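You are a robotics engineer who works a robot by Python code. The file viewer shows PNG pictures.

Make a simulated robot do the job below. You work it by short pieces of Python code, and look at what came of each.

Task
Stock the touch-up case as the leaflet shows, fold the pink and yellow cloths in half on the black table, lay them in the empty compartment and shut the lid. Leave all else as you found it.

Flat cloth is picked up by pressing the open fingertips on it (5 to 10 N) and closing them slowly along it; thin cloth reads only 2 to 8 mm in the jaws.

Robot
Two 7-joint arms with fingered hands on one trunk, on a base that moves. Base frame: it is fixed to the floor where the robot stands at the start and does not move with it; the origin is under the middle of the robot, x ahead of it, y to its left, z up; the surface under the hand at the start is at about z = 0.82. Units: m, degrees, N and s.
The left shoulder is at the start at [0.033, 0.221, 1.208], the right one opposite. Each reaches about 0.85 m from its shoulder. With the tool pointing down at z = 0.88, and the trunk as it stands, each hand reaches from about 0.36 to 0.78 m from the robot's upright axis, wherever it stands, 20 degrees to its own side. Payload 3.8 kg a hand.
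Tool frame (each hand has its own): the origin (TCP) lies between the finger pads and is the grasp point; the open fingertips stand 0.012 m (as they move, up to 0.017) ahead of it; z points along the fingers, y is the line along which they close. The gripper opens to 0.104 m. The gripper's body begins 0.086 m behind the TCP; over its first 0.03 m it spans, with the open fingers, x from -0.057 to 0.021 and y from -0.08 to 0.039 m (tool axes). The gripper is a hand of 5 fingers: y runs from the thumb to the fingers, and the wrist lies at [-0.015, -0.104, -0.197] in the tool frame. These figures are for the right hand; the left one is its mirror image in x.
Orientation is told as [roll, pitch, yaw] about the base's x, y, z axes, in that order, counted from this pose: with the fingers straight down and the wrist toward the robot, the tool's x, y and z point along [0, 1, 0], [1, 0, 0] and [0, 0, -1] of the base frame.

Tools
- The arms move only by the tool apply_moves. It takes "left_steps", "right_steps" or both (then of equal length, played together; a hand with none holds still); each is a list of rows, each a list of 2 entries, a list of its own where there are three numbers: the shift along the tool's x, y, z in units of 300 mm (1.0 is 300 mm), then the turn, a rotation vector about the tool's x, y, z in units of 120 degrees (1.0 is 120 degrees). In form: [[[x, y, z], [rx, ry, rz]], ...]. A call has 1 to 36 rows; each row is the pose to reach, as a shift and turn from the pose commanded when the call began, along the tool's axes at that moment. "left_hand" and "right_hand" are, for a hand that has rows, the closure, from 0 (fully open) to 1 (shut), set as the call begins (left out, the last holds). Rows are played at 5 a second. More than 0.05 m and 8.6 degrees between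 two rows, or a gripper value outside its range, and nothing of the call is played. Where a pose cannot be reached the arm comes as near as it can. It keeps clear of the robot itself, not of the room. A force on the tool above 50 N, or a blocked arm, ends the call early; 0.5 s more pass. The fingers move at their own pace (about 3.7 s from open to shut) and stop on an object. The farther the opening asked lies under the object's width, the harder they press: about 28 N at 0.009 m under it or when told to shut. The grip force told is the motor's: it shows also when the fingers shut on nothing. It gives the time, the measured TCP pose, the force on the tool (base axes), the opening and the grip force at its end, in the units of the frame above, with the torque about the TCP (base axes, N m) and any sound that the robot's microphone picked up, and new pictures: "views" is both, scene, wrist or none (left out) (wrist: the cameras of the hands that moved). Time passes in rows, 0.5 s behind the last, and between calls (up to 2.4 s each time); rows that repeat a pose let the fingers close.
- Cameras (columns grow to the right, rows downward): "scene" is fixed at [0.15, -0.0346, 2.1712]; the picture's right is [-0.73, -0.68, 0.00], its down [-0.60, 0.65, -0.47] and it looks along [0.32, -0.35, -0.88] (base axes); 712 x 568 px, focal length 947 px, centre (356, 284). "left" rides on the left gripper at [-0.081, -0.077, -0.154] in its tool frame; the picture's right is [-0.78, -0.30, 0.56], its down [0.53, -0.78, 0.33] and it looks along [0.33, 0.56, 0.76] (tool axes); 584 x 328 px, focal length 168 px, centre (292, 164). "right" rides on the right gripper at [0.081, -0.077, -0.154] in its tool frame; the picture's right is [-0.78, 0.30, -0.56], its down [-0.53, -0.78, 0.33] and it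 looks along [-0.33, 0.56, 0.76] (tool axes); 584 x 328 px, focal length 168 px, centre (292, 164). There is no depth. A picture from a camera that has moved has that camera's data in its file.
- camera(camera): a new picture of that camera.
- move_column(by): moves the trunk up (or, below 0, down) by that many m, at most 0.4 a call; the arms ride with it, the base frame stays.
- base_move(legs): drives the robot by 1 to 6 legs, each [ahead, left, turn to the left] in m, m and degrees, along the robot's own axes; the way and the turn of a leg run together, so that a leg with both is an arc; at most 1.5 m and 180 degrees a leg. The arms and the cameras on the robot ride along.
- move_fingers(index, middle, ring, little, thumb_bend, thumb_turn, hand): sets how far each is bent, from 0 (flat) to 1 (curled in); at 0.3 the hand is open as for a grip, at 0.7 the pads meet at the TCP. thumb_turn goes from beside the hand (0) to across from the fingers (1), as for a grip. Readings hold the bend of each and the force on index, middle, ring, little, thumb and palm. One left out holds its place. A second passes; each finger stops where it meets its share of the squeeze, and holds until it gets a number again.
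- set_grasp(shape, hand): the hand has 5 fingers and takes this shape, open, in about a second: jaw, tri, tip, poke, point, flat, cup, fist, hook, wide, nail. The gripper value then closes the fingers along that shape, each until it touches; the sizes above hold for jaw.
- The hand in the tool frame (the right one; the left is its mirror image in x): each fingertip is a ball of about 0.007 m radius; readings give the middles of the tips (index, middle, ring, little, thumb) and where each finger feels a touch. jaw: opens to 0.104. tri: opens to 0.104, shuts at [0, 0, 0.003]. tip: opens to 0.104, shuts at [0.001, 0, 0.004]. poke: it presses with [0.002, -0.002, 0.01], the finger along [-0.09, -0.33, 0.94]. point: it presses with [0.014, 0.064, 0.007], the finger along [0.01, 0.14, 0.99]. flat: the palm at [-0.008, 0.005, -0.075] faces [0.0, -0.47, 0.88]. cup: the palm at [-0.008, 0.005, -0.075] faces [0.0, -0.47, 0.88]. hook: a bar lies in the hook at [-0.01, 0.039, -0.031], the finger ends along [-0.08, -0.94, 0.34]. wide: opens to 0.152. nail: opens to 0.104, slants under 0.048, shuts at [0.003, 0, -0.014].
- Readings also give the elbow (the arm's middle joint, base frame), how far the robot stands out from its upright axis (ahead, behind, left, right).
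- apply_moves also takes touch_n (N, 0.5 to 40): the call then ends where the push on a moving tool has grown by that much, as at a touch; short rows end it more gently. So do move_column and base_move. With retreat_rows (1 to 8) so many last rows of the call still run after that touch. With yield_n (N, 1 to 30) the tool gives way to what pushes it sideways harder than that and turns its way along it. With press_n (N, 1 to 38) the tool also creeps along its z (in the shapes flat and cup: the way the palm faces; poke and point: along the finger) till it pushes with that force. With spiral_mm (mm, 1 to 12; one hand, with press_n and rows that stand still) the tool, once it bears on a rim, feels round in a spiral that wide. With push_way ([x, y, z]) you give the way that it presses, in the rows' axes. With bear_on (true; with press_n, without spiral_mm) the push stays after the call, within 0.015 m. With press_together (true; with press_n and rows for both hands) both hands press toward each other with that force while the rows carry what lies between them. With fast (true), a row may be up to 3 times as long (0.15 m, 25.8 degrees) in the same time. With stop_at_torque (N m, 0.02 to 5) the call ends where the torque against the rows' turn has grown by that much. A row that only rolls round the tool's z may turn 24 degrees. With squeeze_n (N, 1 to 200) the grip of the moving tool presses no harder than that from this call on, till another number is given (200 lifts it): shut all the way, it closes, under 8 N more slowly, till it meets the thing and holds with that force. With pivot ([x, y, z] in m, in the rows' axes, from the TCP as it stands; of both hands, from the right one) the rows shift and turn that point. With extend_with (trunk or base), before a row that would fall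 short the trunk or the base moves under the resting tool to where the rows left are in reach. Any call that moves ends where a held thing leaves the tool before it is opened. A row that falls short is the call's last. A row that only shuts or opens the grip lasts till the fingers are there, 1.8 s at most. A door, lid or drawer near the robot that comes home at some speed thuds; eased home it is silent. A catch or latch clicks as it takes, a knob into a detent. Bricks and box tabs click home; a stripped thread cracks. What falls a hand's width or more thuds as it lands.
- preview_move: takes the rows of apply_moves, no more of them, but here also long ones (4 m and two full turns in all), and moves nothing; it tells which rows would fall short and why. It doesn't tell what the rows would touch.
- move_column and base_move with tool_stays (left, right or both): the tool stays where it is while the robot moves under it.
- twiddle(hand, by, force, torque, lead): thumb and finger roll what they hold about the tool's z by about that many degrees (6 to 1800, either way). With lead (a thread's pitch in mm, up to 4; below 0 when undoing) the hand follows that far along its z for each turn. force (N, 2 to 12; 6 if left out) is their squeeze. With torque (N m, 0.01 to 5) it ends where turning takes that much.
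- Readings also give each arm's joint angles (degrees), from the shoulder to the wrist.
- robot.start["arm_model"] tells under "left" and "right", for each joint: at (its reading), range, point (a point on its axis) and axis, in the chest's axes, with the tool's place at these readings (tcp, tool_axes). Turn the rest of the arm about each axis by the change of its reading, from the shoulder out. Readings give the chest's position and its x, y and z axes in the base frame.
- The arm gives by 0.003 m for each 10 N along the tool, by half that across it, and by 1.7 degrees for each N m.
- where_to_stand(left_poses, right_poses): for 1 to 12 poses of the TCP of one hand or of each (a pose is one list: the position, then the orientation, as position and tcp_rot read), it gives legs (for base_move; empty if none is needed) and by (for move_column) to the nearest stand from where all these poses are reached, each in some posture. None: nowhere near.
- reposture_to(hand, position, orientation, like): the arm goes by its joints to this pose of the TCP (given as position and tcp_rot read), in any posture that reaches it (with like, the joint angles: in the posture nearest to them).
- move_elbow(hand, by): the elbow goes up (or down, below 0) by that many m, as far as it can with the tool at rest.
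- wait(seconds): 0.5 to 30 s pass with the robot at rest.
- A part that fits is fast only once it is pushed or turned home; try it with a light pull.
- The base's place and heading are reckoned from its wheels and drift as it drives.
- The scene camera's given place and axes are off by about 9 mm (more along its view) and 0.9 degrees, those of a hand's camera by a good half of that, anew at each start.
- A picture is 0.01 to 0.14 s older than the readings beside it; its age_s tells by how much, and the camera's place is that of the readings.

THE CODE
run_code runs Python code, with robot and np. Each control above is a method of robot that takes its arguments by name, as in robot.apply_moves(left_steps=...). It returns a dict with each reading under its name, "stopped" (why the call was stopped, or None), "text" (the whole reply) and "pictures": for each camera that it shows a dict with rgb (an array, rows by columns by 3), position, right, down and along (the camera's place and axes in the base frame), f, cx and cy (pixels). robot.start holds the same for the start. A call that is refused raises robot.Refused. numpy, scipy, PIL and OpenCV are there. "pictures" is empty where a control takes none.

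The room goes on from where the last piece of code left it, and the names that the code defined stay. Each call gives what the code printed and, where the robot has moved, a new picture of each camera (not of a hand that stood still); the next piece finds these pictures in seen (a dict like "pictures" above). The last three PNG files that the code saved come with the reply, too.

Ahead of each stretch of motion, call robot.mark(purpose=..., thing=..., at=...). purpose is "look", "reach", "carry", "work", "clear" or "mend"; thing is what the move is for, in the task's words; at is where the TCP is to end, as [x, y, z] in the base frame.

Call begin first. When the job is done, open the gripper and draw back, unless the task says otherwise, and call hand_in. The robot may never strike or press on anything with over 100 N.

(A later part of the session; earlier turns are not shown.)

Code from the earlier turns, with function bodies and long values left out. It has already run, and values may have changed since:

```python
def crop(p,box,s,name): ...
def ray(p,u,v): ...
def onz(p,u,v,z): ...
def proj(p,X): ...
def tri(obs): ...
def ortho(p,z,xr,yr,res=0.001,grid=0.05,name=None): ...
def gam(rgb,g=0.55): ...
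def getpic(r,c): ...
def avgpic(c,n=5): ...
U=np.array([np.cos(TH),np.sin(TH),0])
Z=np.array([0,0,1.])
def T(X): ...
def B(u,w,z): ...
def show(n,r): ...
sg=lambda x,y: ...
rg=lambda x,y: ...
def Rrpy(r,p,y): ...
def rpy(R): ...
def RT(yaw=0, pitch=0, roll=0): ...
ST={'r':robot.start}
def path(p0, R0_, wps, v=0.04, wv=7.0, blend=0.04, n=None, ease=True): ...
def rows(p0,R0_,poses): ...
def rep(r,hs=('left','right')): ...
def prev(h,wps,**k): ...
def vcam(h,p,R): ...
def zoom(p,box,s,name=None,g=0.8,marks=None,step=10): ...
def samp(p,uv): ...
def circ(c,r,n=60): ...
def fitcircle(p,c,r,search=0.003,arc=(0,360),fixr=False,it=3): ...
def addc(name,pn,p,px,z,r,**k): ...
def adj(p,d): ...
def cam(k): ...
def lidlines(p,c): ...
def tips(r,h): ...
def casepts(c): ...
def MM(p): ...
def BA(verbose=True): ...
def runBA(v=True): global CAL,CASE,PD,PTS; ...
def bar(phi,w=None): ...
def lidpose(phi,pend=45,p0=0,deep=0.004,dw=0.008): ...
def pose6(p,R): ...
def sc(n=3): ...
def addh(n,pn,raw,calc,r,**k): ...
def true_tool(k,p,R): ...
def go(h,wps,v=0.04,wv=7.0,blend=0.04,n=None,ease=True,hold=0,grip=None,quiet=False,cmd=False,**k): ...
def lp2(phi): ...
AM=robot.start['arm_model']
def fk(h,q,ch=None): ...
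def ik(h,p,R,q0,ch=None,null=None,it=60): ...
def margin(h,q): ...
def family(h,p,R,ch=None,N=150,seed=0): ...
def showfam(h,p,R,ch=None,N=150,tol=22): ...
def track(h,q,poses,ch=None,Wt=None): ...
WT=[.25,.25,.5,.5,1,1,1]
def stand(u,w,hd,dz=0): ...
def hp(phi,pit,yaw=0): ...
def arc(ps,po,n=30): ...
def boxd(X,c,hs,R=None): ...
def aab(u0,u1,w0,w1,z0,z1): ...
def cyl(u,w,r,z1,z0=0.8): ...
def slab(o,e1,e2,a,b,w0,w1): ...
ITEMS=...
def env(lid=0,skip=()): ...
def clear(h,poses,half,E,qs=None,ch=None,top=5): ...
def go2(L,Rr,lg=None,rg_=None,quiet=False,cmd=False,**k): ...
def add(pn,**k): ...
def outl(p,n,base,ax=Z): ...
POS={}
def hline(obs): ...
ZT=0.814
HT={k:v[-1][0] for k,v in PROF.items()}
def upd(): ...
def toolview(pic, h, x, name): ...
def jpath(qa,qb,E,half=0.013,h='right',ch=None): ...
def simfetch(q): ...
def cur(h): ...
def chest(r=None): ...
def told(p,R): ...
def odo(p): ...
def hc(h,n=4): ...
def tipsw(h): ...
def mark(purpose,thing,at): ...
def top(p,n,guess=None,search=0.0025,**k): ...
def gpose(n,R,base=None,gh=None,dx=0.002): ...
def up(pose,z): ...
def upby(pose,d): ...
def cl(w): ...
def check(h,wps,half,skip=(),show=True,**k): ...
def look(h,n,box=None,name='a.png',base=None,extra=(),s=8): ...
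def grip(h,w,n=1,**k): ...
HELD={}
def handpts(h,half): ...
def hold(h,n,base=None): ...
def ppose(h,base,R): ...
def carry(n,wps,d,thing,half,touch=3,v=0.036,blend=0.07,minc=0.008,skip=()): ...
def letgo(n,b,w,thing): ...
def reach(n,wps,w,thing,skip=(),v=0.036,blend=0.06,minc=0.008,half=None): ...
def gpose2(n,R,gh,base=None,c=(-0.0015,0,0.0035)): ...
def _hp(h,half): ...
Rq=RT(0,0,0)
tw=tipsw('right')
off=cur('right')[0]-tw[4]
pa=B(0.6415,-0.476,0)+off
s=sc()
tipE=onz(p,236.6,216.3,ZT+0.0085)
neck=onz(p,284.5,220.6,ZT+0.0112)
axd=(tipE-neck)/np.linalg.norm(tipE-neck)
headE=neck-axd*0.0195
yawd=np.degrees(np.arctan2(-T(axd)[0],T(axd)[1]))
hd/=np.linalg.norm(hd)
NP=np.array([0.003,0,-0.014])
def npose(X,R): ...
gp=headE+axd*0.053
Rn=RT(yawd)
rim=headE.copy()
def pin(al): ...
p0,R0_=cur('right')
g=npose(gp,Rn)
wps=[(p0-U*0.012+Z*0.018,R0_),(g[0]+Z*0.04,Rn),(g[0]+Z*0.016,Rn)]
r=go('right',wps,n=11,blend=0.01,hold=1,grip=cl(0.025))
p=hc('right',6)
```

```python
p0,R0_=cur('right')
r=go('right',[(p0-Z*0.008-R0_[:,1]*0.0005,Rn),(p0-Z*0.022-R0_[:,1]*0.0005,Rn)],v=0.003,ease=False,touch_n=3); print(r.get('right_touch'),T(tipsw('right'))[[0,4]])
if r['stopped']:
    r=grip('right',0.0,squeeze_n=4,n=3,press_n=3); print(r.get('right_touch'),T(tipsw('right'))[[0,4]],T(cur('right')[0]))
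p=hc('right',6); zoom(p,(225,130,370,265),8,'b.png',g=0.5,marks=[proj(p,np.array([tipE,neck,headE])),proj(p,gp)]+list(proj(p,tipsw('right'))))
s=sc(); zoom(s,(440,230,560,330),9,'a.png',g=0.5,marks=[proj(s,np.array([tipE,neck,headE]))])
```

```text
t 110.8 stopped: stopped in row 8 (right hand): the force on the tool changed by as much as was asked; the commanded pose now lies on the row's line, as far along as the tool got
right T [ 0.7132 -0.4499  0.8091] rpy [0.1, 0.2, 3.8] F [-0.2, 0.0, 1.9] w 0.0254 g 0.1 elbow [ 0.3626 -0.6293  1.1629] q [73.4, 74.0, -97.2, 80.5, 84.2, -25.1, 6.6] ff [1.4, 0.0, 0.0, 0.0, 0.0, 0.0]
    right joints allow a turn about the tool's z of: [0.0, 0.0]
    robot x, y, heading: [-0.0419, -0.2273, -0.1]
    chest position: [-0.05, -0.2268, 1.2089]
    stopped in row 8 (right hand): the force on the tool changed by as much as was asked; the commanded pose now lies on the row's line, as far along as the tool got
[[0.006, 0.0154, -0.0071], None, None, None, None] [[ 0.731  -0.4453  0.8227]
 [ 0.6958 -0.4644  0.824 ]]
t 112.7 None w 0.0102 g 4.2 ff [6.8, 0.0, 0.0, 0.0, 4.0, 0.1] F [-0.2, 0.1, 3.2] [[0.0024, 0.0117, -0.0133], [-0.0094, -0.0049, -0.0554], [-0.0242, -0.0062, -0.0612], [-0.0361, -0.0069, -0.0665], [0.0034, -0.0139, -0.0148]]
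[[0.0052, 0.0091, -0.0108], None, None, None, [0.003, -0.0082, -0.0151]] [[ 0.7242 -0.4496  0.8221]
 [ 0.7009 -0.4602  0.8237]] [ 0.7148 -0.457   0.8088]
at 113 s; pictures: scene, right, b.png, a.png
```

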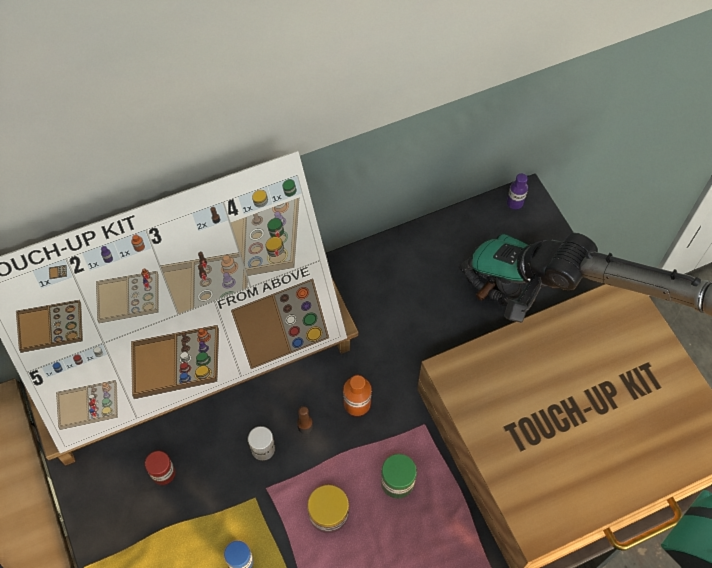

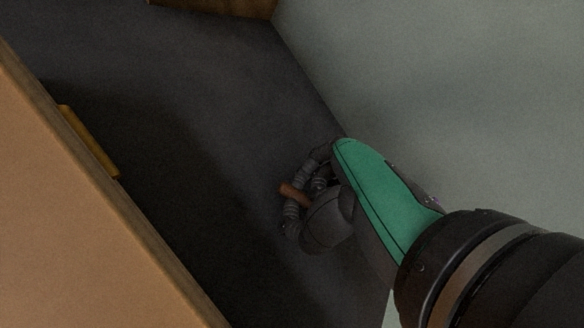

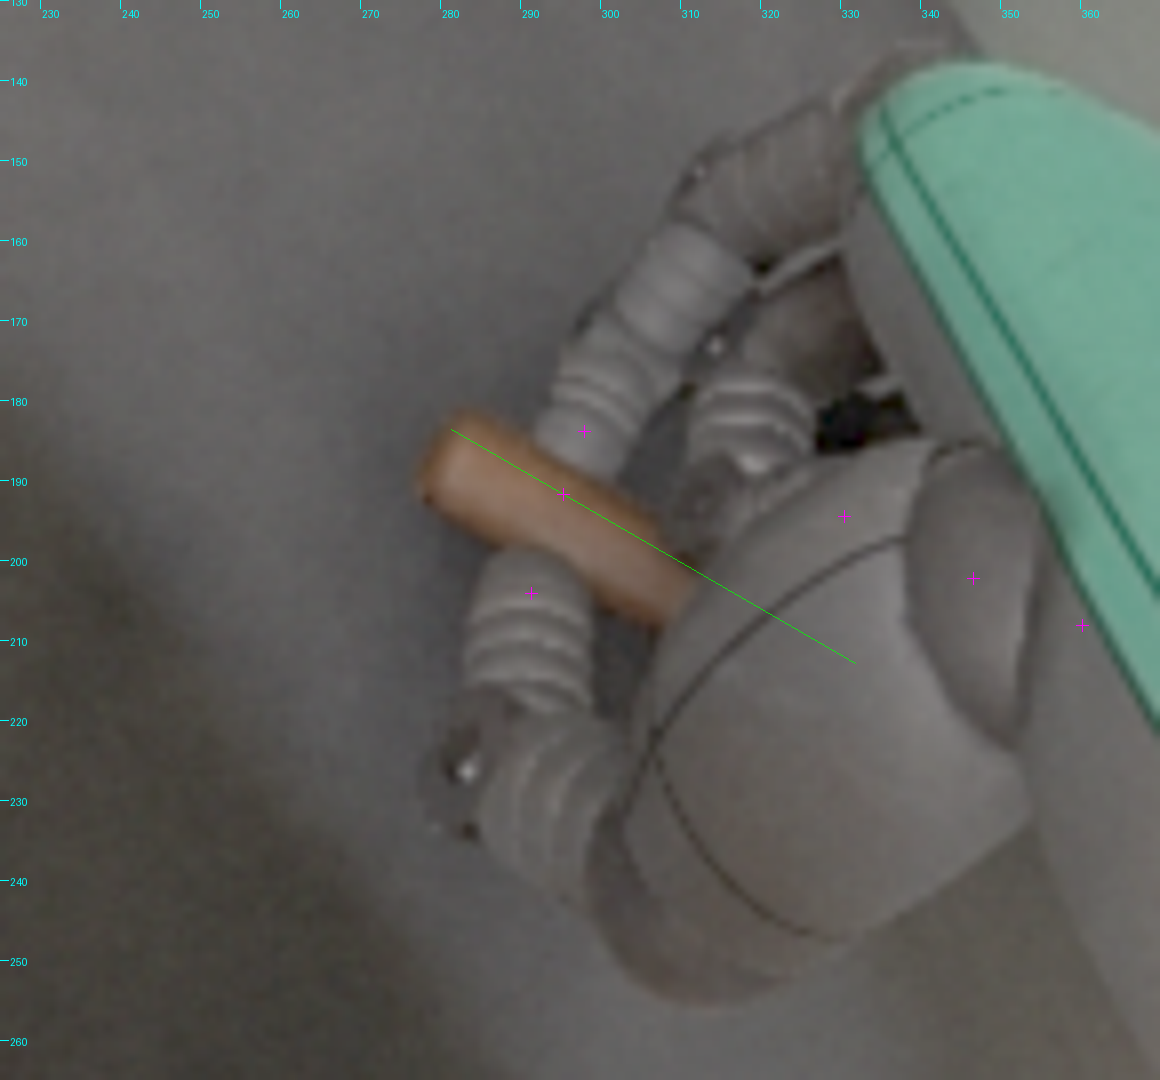

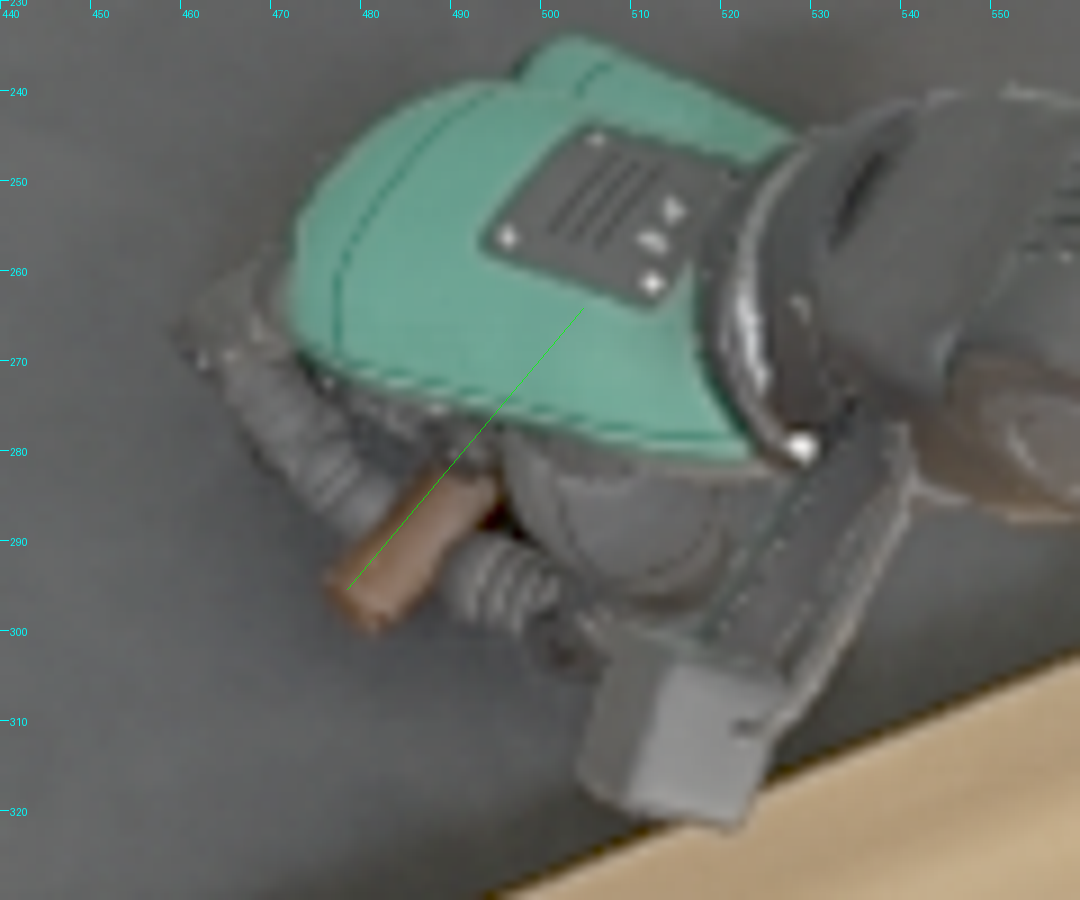

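```python
p0,R0_=cur('right'); NP=np.array([0.003,-0.001,-0.0145]); X0=p0+R0_@NP; dX=X0-pin(-3); dX[2]=0; print(T(dX))
wps=[npose(pin(a)+dX,RT(yawd,0,18*max(a,0)/90)) for a in np.linspace(4,90,12)]
mark('mend','the fallen dauber, tipped upright about its head',wps[-1][0])
r=go('right',wps,n=14,blend=0.004); print(r.get('right_touch'),r['right_fingertips'][0],r['right_fingertips'][4])
b=rim+dX-hd*0.011; b[2]=ZT; POS['d2']=b
p=look('right','d2',base=b)
s=sc(); zoom(s,(450,210,570,310),9,'b.png',g=0.5,marks=outl(s,'d2',b))
```

```text
[-0.0012 -0.0015  0.    ]
t 115.8 stopped: None
right T [ 0.7402 -0.5041  0.8526] rpy [18.0, 0.1, 3.6] F [0.3, 0.1, 0.6] w 0.0099 g 3.9 elbow [ 0.371  -0.6181  1.15  ] q [66.4, 70.5, -81.9, 54.5, 132.8, -44.8, -37.5] ff [3.5, 0.1, 0.1, 0.0, 3.5, 0.0]
    right joints allow a turn about the tool's z of: [120.0, -20.0]
    robot x, y, heading: [-0.0419, -0.2273, -0.1]
    chest position: [-0.0496, -0.227, 1.2089]
[[0.0033, 0.0051, -0.0139], None, None, None, [0.0032, -0.0087, -0.015]] [0.0024, 0.0117, -0.0133] [0.0034, -0.0139, -0.0148]
at 116 s; pictures: scene, right, a.png, b.png
```

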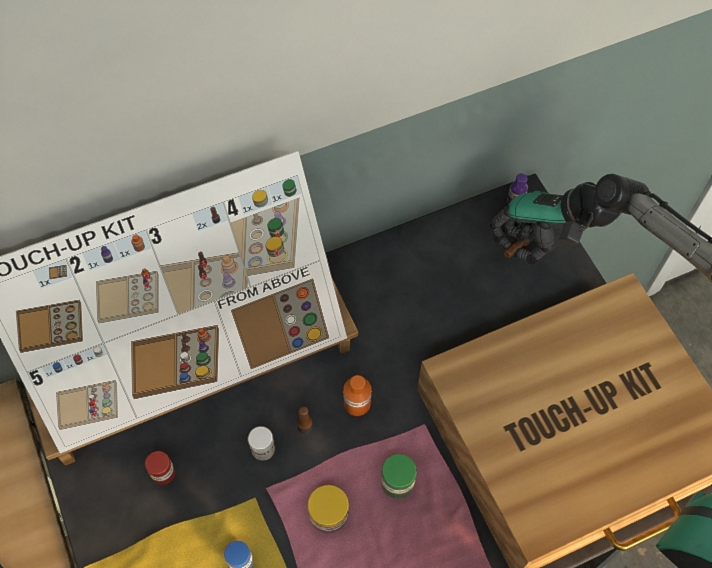

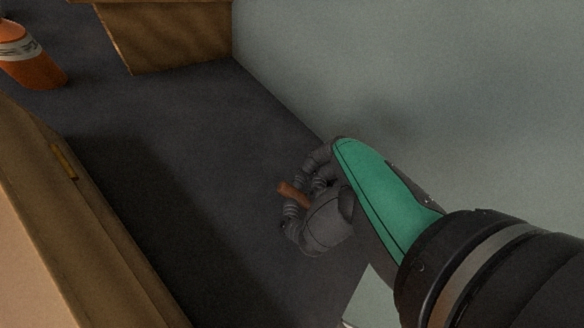

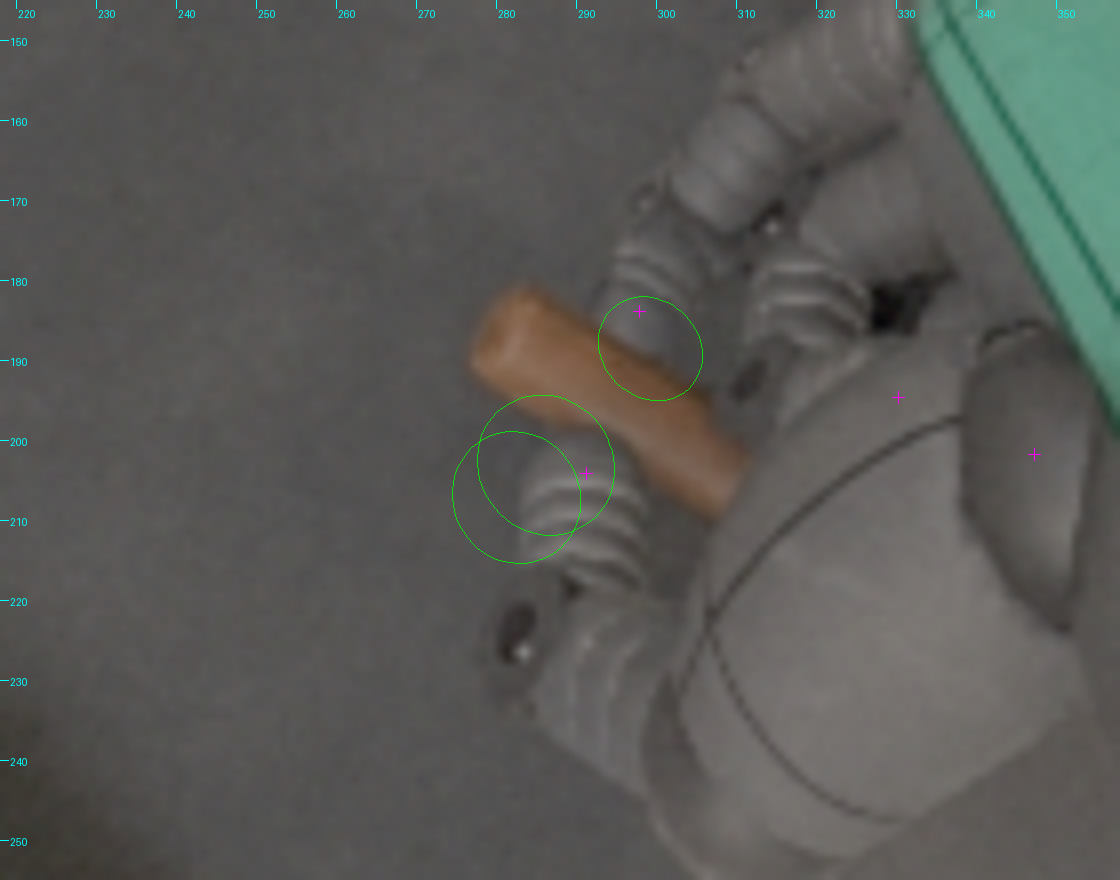

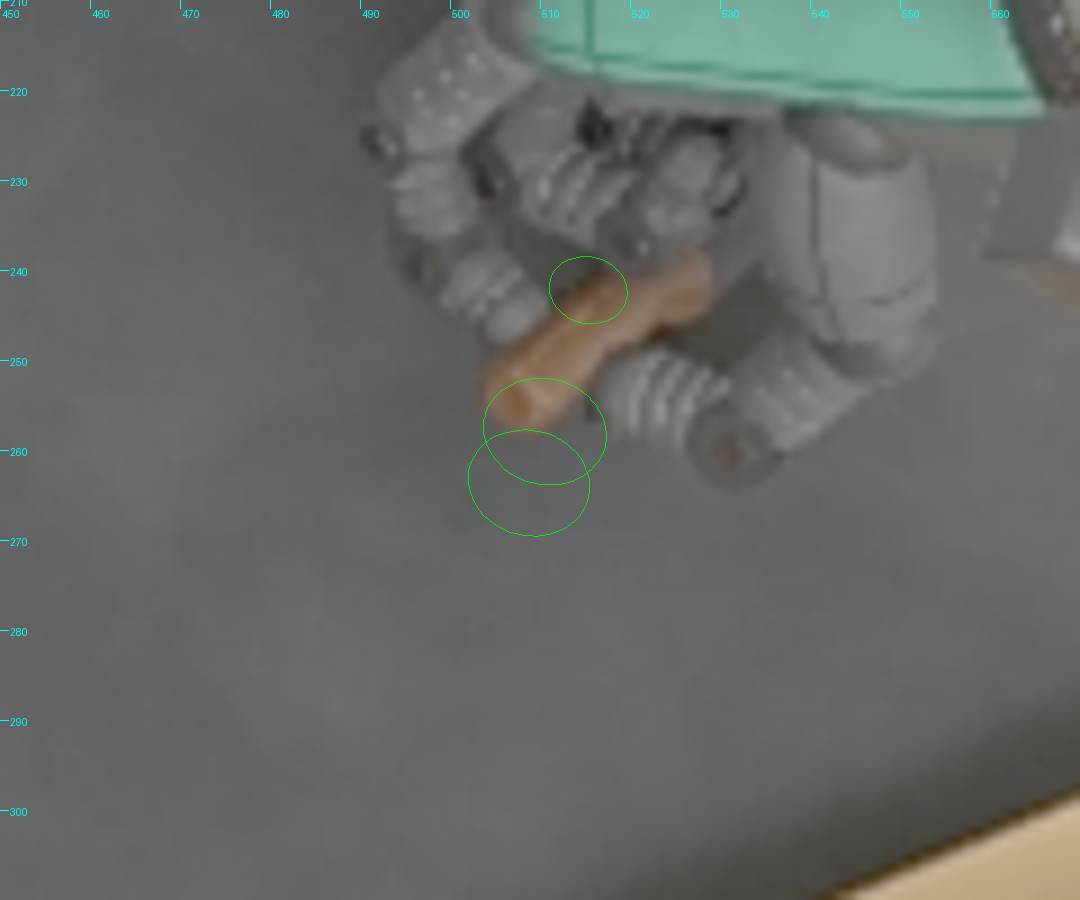

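```python
POS.pop('d2',None); ITEMS.pop('d2',None)
p=hc('right',6); p_,R_=cur('right')
def inplane(p,u,v,X,n): d=ray(p,u,v); o=np.array(p['position']); return o+d*((X-o)@n)/(d@n)
Xp=p_+R_@NP
tp_=inplane(p,280.3,185.3,Xp,R_[:,1]); print('tip in tool',R_.T@(tp_-p_))
s=sc(); print('scene tip',R_.T@(inplane(s,506.8,254.6,Xp,R_[:,1])-p_),'scene neck',R_.T@(inplane(s,528.3,241.3,Xp,R_[:,1])-p_))
X,e=tri([(p,280.3,185.3),(s,506.8,254.6)]); print(R_.T@(X-p_),e)
ax_t=np.array([1,0,0.0]); HELD['right']=('d2',NP-ax_t*0.053,ax_t)
q0=np.array(ST['r']['right_joint angles'])
def dpose(base,R): return (base-R@HELD['right'][1],R)
for (u,w) in ((0.588,-0.325),(0.588,-0.36)):
  for yaw in (35,50,62):
    R=RT(yaw,0,87); d=dpose(B(u,w,0.916),R)
    f=[q for q in family('right',d[0]+Z*0.035,R,N=60) if margin('right',q).min()>7]; f.sort(key=lambda q:np.linalg.norm(q-q0)); kept=[]
    for q in f:
        if all(np.abs(q-k).max()>60 for k in kept): kept.append(q)
    hs=HELD.pop('right'); c=clear('right',[d],0.007,env(0),top=1); HELD['right']=hs
    print(u,w,yaw,c)
    for q in kept[:3]: print('     ',q.round(0),T(fk('right',q)[2][3]).round(2),jpath(q0,q,env(0),0.007))
```

```text
tip in tool [ 0.02162726 -0.001      -0.01301364]
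scene tip [ 0.02189298 -0.001      -0.01015792] scene neck [-0.06932481 -0.001       0.0223603 ]
[ 2.06102382e-02 -9.31475178e-05 -9.59668729e-03] [array([-0.6,  0.5]), array([-0.2, -0.4])]
0.588 -0.325 35 [('lid', (-0.006, 0, 44))]
      [ 14.  23.  24.  84. 105. -90.  11.] [ 0.28 -0.51  0.95] ([('lid', (-0.024, 29, 65)), ('handle', (-0.001, 29, 65))], [[0.7, -0.33, 0.89], [0.64, -0.23, 0.96], [0.6, -0.24, 1.0]])
      [ 104.   73. -139.   84.   28.   64.  135.] [ 0.37 -0.63  1.2 ] ([('purple', (0.001, 8, 21)), ('wall', (0.014, 12, 3))], [[0.81, -0.52, 0.86], [0.83, -0.45, 0.93], [0.74, -0.35, 0.98]])
      [ 51.  77. -74.  84.   7.  61. 148.] [ 0.34 -0.65  1.15] ([('purple', (-0.001, 9, 21)), ('table', (0.018, 3, 24))], [[0.8, -0.54, 0.86], [0.83, -0.47, 0.93], [0.74, -0.36, 0.99]])
0.588 -0.325 50 [('lid', (0.001, 0, 21))]
      [ 27.  53. -20.  69. 144. -85.  -7.] [ 0.34 -0.59  1.05] ([('lid', (0.004, 23, 50)), ('table', (0.027, 3, 49))], [[0.7, -0.41, 0.87], [0.65, -0.34, 0.91], [0.61, -0.31, 0.96]])
      [ 60.  67. -78.  69.  -3.  79. 154.] [ 0.38 -0.62  1.13] ([('purple', (-0.012, 8, 56)), ('wall', (-0.011, 12, 3))], [[0.83, -0.54, 0.87], [0.86, -0.45, 0.97], [0.75, -0.34, 1.02]])
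0.588 -0.325 62 [('lid', (0.001, 0, 21))]
      [ 44.  51. -38.  55. 147. -98. -12.] [ 0.38 -0.56  1.07] ([('lid', (0.007, 23, 50)), ('table', (0.027, 0, 24))], [[0.71, -0.42, 0.87], [0.66, -0.35, 0.91], [0.61, -0.32, 0.96]])
      [  95.   51. -139.   55.   25.   96.  140.] [ 0.43 -0.55  1.18] ([('wall', (-0.023, 12, 3)), ('purple', (-0.016, 6, 21))], [[0.84, -0.52, 0.86], [0.87, -0.41, 0.95], [0.75, -0.3, 1.0]])
      [ 61.  57. -73.  55. -12.  94. 158.] [ 0.4  -0.58  1.11] ([('wall', (-0.031, 11, 3)), ('purple', (-0.01, 6, 64))], [[0.85, -0.54, 0.89], [0.88, -0.43, 1.01], [0.74, -0.31, 1.04]])
0.588 -0.36 35 [('lid', (-0.006, 0, 44))]
      [ 14.  26.  27.  82. 107. -94.  10.] [ 0.28 -0.52  0.96] ([('lid', (-0.02, 29, 65)), ('handle', (0.006, 29, 65))], [[0.7, -0.34, 0.89], [0.64, -0.25, 0.96], [0.61, -0.26, 1.0]])
      [  93.   78. -125.   82.   20.   67.  140.] [ 0.35 -0.65  1.19] ([('purple', (-0.005, 10, 49)), ('wall', (0.011, 12, 3))], [[0.81, -0.54, 0.87], [0.84, -0.48, 0.95], [0.75, -0.38, 0.99]])
      [ 25.  77. -43.  82.  -2.  65. 153.] [ 0.32 -0.66  1.13] ([('purple', (-0.006, 11, 56)), ('table', (0.015, 4, 24))], [[0.8, -0.54, 0.85], [0.83, -0.49, 0.94], [0.74, -0.39, 1.0]])
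0.588 -0.36 50 [('lid', (0.001, 0, 21))]
      [  25.   32.   16.   66.  111. -106.    4.] [ 0.33 -0.53  0.99] ([('lid', (0.007, 29, 65)), ('table', (0.027, 0, 24))], [[0.71, -0.37, 0.9], [0.66, -0.29, 0.96], [0.62, -0.29, 1.0]])
      [ 38.  65. -46.  66. -17.  85. 162.] [ 0.35 -0.62  1.1 ] ([('wall', (-0.015, 11, 3)), ('purple', (-0.011, 7, 64))], [[0.84, -0.54, 0.88], [0.86, -0.46, 1.0], [0.74, -0.36, 1.04]])
0.588 -0.36 62 [('lid', (0.001, 0, 21))]
      [  43.   52.  -36.   52.  147. -103.  -13.] [ 0.38 -0.57  1.07] ([('lid', (0.008, 23, 50)), ('table', (0.027, 0, 24))], [[0.7, -0.43, 0.88], [0.66, -0.37, 0.92], [0.61, -0.35, 0.96]])
      [  91.   55. -132.   52.   19.  100.  141.] [ 0.42 -0.56  1.17] ([('wall', (-0.025, 12, 3)), ('purple', (-0.013, 6, 15))], [[0.84, -0.54, 0.86], [0.88, -0.44, 0.97], [0.75, -0.33, 1.0]])
      [ 51.  57. -54.  52. -22. 101. 162.] [ 0.39 -0.58  1.09] ([('wall', (-0.036, 12, 0)), ('purple', (-0.011, 5, 64))], [[0.86, -0.55, 0.9], [0.88, -0.45, 1.03], [0.74, -0.34, 1.06]])
at 116 s; pictures: none, as the robot has not moved
```

```python
import inspect
from PIL import Image
s=sc(); Image.fromarray(np.clip(s['rgb'],0,255).astype(np.uint8)).resize((1424,1136),Image.LANCZOS).save('s.png')
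c=hc('right'); Image.fromarray(np.clip(c['rgb'],0,255).astype(np.uint8)).resize((1168,656),Image.LANCZOS).save('r.png')
print(ST['r']['text'])
```

```text
clock: 115.8
left_position: [0.4362, 0.0615, 1.1001]
left_tcp_rot: [0.1, 0.1, -0.4]
left_contact_force: [0.0, 0.5, -0.1]
left_ft_torque: [-0.08, -0.01, -0.04]
left_width: 0.1035
left_gripper_force: 0.0
left_shape: jaw
left_bend: [0.3, 0.3, 0.3, 0.3, 0.3, 0.97]
left_finger forces: [0.0, 0.0, 0.0, 0.0, 0.0, 0.1]
left_fingertips: [[-0.0062, 0.058, 0.0038], [0.0111, 0.0593, 0.0041], [0.028, 0.0595, 0.0001], [0.0434, 0.0575, -0.0185], [0.0008, -0.059, 0.0023]]
left_joint angles: [88.4, 77.4, -66.8, 120.0, -107.5, 77.9, -137.7]
left_elbow: [0.083, 0.2732, 1.207]
right_position: [0.4844, -0.7532, 0.8526]
right_tcp_rot: [18.0, 0.1, 3.6]
right_contact_force: [0.3, 0.1, 0.6]
right_ft_torque: [-0.04, 0.07, 0.01]
right_width: 0.0099
right_gripper_force: 3.9
right_shape: nail
right_bend: [0.74, 0.98, 1.0, 1.0, 0.5, 1.0]
right_finger forces: [3.5, 0.1, 0.1, 0.0, 3.5, 0.0]
right_fingertips: [[0.0024, 0.0117, -0.0133], [-0.0094, -0.0049, -0.0554], [-0.0243, -0.0058, -0.0621], [-0.0359, -0.0066, -0.0676], [0.0034, -0.0139, -0.0148]]
right_touch: [[0.0033, 0.0051, -0.0139], -, -, -, [0.0032, -0.0087, -0.015]]
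right_joint angles: [66.4, 70.5, -81.9, 54.5, 132.8, -44.8, -37.5]
right_elbow: [0.1, -0.7139, 1.15]
right joints allow a turn about the tool's z of: [120.0, -20.0]
trunk travel left (down, up): [-0.28, 0.176]
robot x, y, heading: [-0.0419, -0.2273, -0.1]
stands out: [0.59, 0.36, 0.57, 0.67]
chest position: [-0.0496, -0.227, 1.2089]
chest axes: [[0.9965, -0.0034, -0.0831], [0.0034, 1.0, 0.0001], [0.0831, -0.0003, 0.9965]]
at 116 s; pictures: s.png, r.png
```

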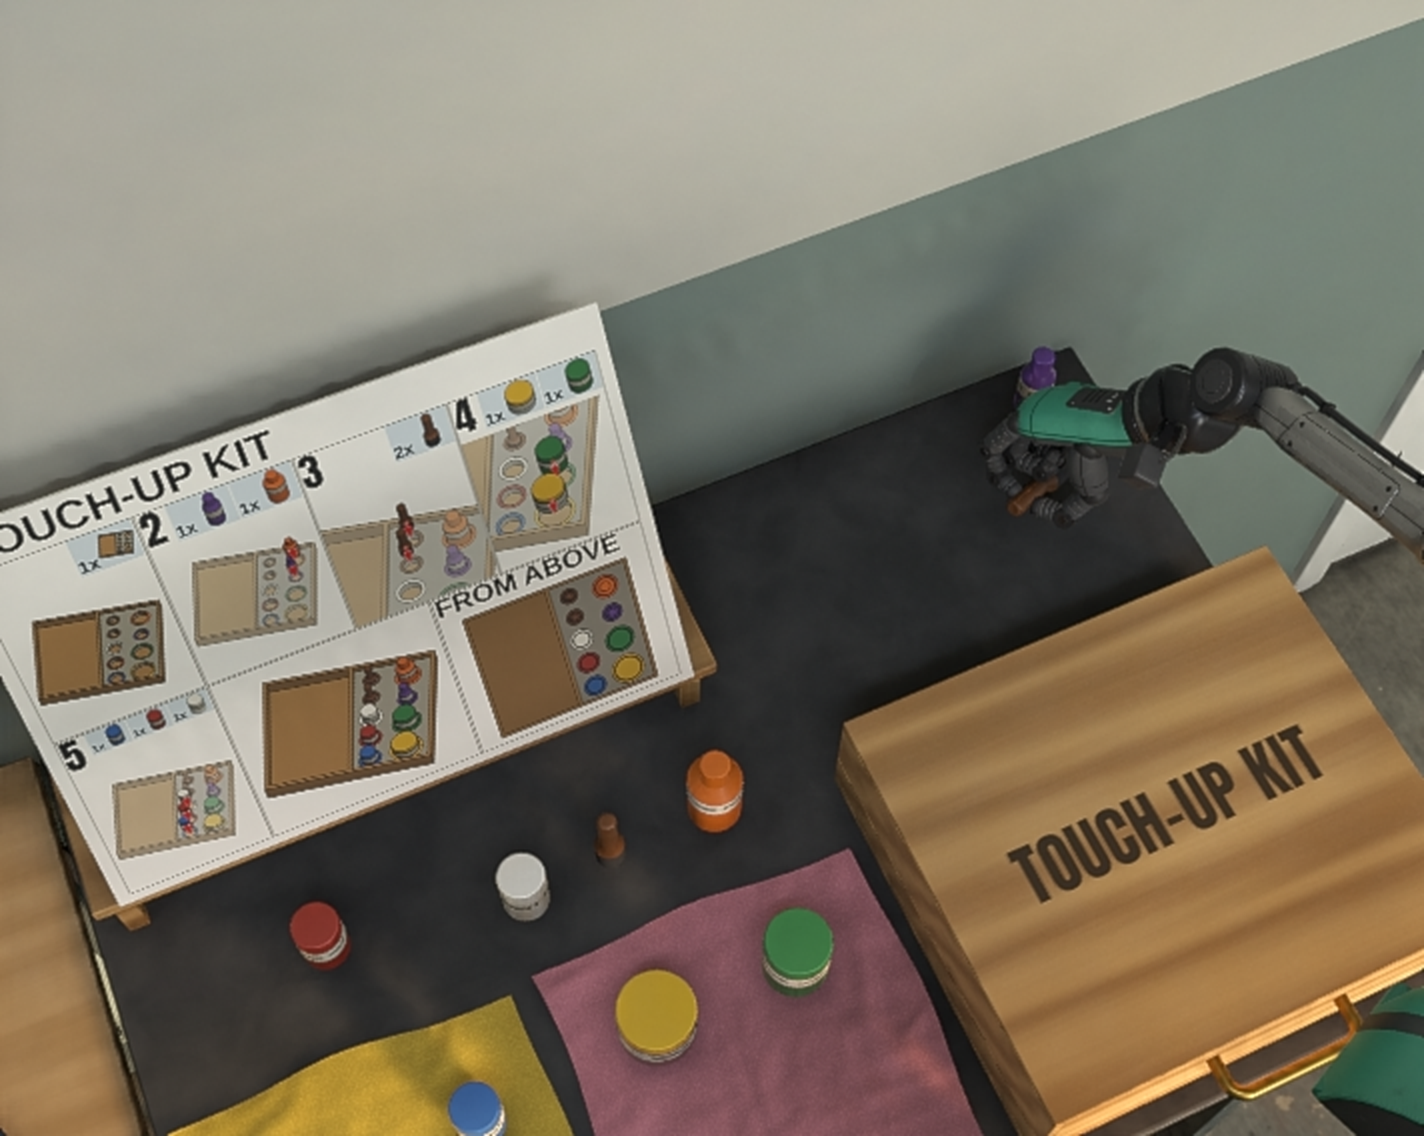

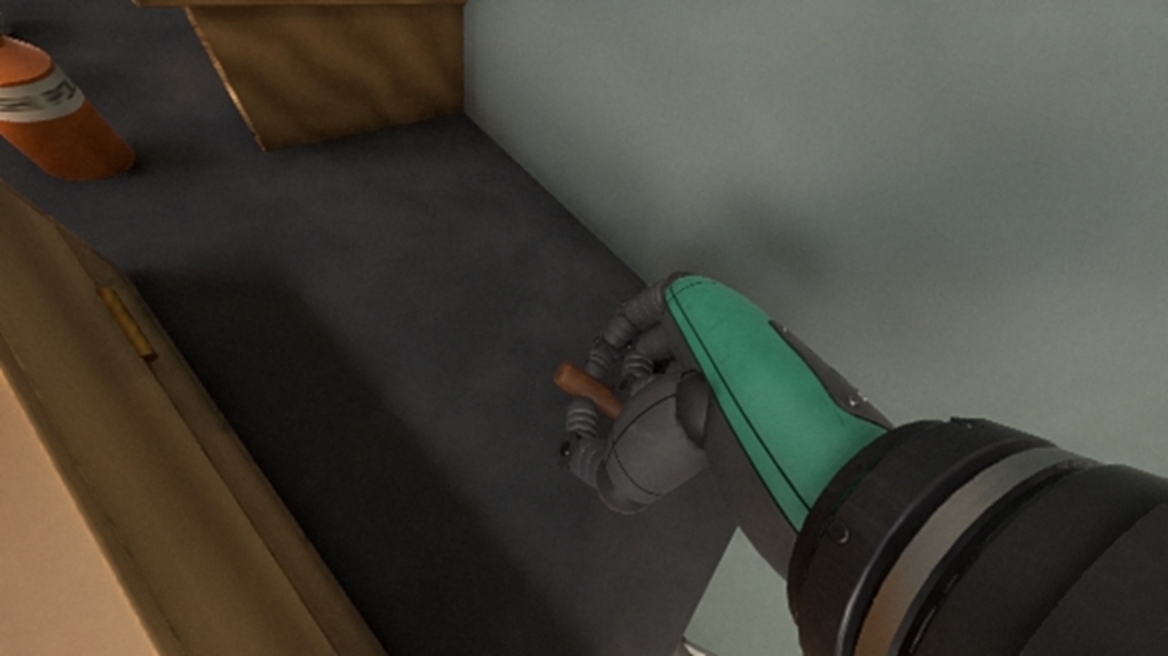

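```python
print(np.array(AM['right']['range']).T, WT)
q0=np.array(ST['r']['right_joint angles'])
# rod axis (head->tip) in tool frame
a8=np.radians(7); ax=np.array([np.cos(a8),0,np.sin(a8)]); hb=NP-ax*0.053
print(hb)
for nm in ['yellow','green']:
  for yaw in [-50,-30,-10,10,30]:
    for roll in [97]:
        R=RT(yaw,0,roll); X=POS[nm]+Z*HT[nm]; p=X-R@hb
        print(nm,yaw,roll,'rod',(R@ax).round(2),T(p).round(3)); 
        k=showfam('right',p,R,N=60,tol=35)
```

```text
[[ -66.  -23. -147.    2. -164. -115. -172.]
 [ 170.  147.  147.  144.  164.  115.  172.]] [0.25, 0.25, 0.5, 0.5, 1, 1, 1]
[-0.04960495 -0.001      -0.02095908]
yellow -50 97 rod [0. 0. 1.] [ 0.497 -0.076  0.915]
[  49.   19. -101.   95.  -48. -109. -159.] elbow [ 0.37 -0.41  1.  ] margin 6.0
[ -11.   -9.  -32.   95. -116.  -52. -167.] elbow [ 0.09 -0.39  0.92] margin 5.0
[ 11.  13. -59.  95.  96.  79.   8.] elbow [ 0.23 -0.44  0.92] margin 36.0
[-15. -15. -27.  95.  54.  46.  18.] elbow [ 0.07 -0.37  0.94] margin 8.0
yellow -30 97 rod [ 0. -0.  1.] [ 0.493 -0.073  0.915]
[  58.   30. -113.  104.  -50.  -94. -150.] elbow [ 0.41 -0.46  1.04] margin 21.0
[ -16.   -4.  -25.  104. -123.  -25. -155.] elbow [ 0.08 -0.43  0.92] margin 17.0
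[  83.   12. -142.  104.  159.  110.   52.] elbow [ 0.44 -0.35  1.13] margin 5.0
[  50.   33. -103.  104.  124.   89.   26.] elbow [ 0.38 -0.48  1.02] margin 26.0
[  9.  26. -57. 104.  98.  58.  14.] elbow [ 0.24 -0.51  0.93] margin 40.0
[-19. -11. -20. 104.  38.  19.  38.] elbow [ 0.06 -0.4   0.93] margin 12.0
[-23. -23. -12. 104.  -6.  16.  74.] elbow [ 0.03 -0.35  0.96] margin 0.0
yellow -10 97 rod [0. 0. 1.] [ 0.488 -0.07   0.915]
[  67.   39. -120.  107.  -60.  -75. -138.] elbow [ 0.42 -0.49  1.08] margin 27.0
[ -10.   15.  -27.  107. -126.  -13. -133.] elbow [ 0.15 -0.5   0.92] margin 37.0
[-16.  -0. -15. 107. 141. -10. -53.] elbow [ 0.09 -0.44  0.92] margin 23.0
[ 48.  44. -98. 107. 111.  63.  36.] elbow [ 0.38 -0.53  1.03] margin 37.0
[ 12.  37. -56. 107.  93.  38.  29.] elbow [ 0.27 -0.55  0.96] margin 37.0
[ -9.  16. -28. 107.  58.  14.  43.] elbow [ 0.15 -0.5   0.92] margin 37.0
[-15.   3. -18. 107. -18.   9. 109.] elbow [ 0.11 -0.46  0.92] margin 26.0
[-18. -13.  -8. 107. -72.  20. 152.] elbow [ 0.06 -0.39  0.93] margin 10.0
yellow 10 97 rod [0. 0. 1.] [ 0.483 -0.07   0.915]
[  85.   35. -141.  102.  -70.  -69. -114.] elbow [ 0.45 -0.47  1.14] margin 6.0
[  54.   49. -100.  102.  -90.  -45. -119.] elbow [ 0.39 -0.55  1.06] margin 42.0
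[  12.   41.  -48.  102. -132.  -19. -100.] elbow [ 0.28 -0.56  0.97] margin 32.0
[ -8.   7. -11. 102. 109. -29. -10.] elbow [ 0.14 -0.46  0.92] margin 30.0
[  73.   44. -125.  102.  101.   58.   63.] elbow [ 0.43 -0.51  1.11] margin 22.0
[ 17.  44. -55. 102.  59.  23.  72.] elbow [ 0.3  -0.57  0.99] margin 42.0
[ -1.  26. -27. 102. -22.  15. 136.] elbow [ 0.21 -0.53  0.94] margin 36.0
[ -8.   7. -11. 102. -70.  28. 170.] elbow [ 0.15 -0.47  0.92] margin 2.0
yellow 30 97 rod [-0.  0.  1.] [ 0.478 -0.072  0.915]
[  73.   45. -120.   91. -112.  -49.  -86.] elbow [ 0.43 -0.52  1.11] margin 27.0
[  34.   47.  -67.   91. -162.  -32.  -58.] elbow [ 0.35 -0.56  1.02] margin 2.0
[  2.  -3.   3.  91.  94. -64.  -0.] elbow [ 0.18 -0.4   0.91] margin 20.0
[  88.   34. -144.   91.   85.   62.   90.] elbow [ 0.45 -0.47  1.15] margin 3.0
[  59.   49. -101.   91.   52.   41.  101.] elbow [ 0.4  -0.54  1.08] margin 46.0
[ 26.  44. -56.  91.   3.  31. 133.] elbow [ 0.33 -0.55  1.  ] margin 39.0
[  6.  21. -20.  91. -56.  42. 171.] elbow [ 0.24 -0.5   0.93] margin 1.0
green -50 97 rod [0. 0. 1.] [ 0.498 -0.186  0.924]
[  47.   40. -103.  113.  -54. -109. -156.] elbow [ 0.38 -0.52  1.02] margin 6.0
[ -18.   14.  -32.  113. -100.  -56. -169.] elbow [ 0.11 -0.51  0.93] margin 3.0
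[ -31.  -19.  -13.  113. -145.  -28. -143.] elbow [ 0.   -0.38  0.97] margin 4.0
[ 19.  40. -73. 113. 109.  92.  15.] elbow [ 0.29 -0.55  0.97] margin 23.0
[-18.  14. -32. 113.  80.  56.  11.] elbow [ 0.11 -0.51  0.93] margin 31.0
[-32. -22. -11. 113.  29.  27.  42.] elbow [-0.   -0.37  0.97] margin 1.0
green -30 97 rod [ 0. -0.  1.] [ 0.494 -0.183  0.924]
[  66.   48. -126.  118.  -55.  -97. -142.] elbow [ 0.41 -0.54  1.09] margin 18.0
[  22.   54.  -77.  118.  -73.  -74. -153.] elbow [ 0.31 -0.6   1.02] margin 19.0
[ -10.   40.  -41.  118.  -88.  -51. -158.] elbow [ 0.2  -0.6   0.97] margin 14.0
[ -29.    3.  -12.  118. -137.  -17. -133.] elbow [ 0.04 -0.49  0.95] margin 26.0
[  63.   49. -123.  118.  123.   95.   37.] elbow [ 0.4  -0.54  1.08] margin 20.0
[ 26.  54. -81. 118. 108.  76.  27.] elbow [ 0.32 -0.6   1.02] margin 26.0
[-24.  19. -21. 118.  73.  29.  27.] elbow [ 0.1  -0.54  0.95] margin 26.0
[-31.  -6.  -8. 118.   8.  13.  77.] elbow [ 0.02 -0.45  0.95] margin 17.0
green -10 97 rod [0. 0. 1.] [ 0.49  -0.181  0.924]
[  80.   53. -140.  117.  -68.  -80. -128.] elbow [ 0.42 -0.56  1.13] margin 7.0
[  -8.   53.  -39.  117.  -99.  -36. -133.] elbow [ 0.24 -0.63  1.01] margin 27.0
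[ -24.   25.  -12.  117. -157.  -14.  -93.] elbow [ 0.12 -0.57  0.96] margin 7.0
[-26.   6.  -2. 117. 127. -19. -28.] elbow [ 0.06 -0.5   0.94] margin 27.0
[  78.   55. -137.  117.  111.   78.   52.] elbow [ 0.41 -0.57  1.13] margin 10.0
[ -1.  57. -47. 117.  85.  41.  46.] elbow [ 0.26 -0.64  1.03] margin 27.0
[-22.  32. -17. 117.  47.  17.  67.] elbow [ 0.14 -0.59  0.97] margin 27.0
[-26.  14.  -6. 117. -28.  14. 132.] elbow [ 0.08 -0.53  0.95] margin 27.0
[-26.  -5.   4. 117. -70.  27. 163.] elbow [ 0.04 -0.45  0.94] margin 9.0
green 10 97 rod [0. 0. 1.] [ 0.484 -0.18   0.924]
[  76.   63. -130.  110.  -95.  -58. -107.] elbow [ 0.39 -0.6   1.14] margin 17.0
[   7.   63.  -49.  110. -128.  -33.  -93.] elbow [ 0.29 -0.64  1.05] margin 34.0
[-18.  15.   2. 110. 119. -37.  -9.] elbow [ 0.12 -0.53  0.94] margin 34.0
[ -9. -22.  26. 110.  85. -71.  -1.] elbow [ 0.09 -0.35  0.93] margin 1.0
[  83.   59. -140.  110.   89.   63.   72.] elbow [ 0.41 -0.58  1.15] margin 7.0
[ -0.  59. -39. 110.  42.  29.  93.] elbow [ 0.27 -0.64  1.04] margin 34.0
[-15.  39. -14. 110. -14.  24. 137.] elbow [ 0.19 -0.61  0.98] margin 34.0
[-18.  15.   2. 110. -61.  38. 171.] elbow [ 0.12 -0.53  0.94] margin 1.0
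green 30 97 rod [-0.  0.  1.] [ 0.48  -0.182  0.924]
[  71.   63. -118.   98. -129.  -53.  -75.] elbow [ 0.39 -0.6   1.13] margin 29.0
[  22.   62.  -58.   98. -164.  -42.  -53.] elbow [ 0.32 -0.63  1.06] margin 0.0
[ -4.   3.  15.  98. 101. -74.   3.] elbow [ 0.16 -0.45  0.91] margin 26.0
[  63.   65. -108.   98.   46.   50.  107.] elbow [ 0.38 -0.61  1.12] margin 39.0
[ 16.  60. -49.  98.   9.  41. 132.] elbow [ 0.31 -0.63  1.05] margin 40.0
[ -6.  29.  -5.  98. -51.  53. 172.] elbow [ 0.2  -0.56  0.95] margin 0.0
at 116 s; pictures: none, as the robot has not moved
```

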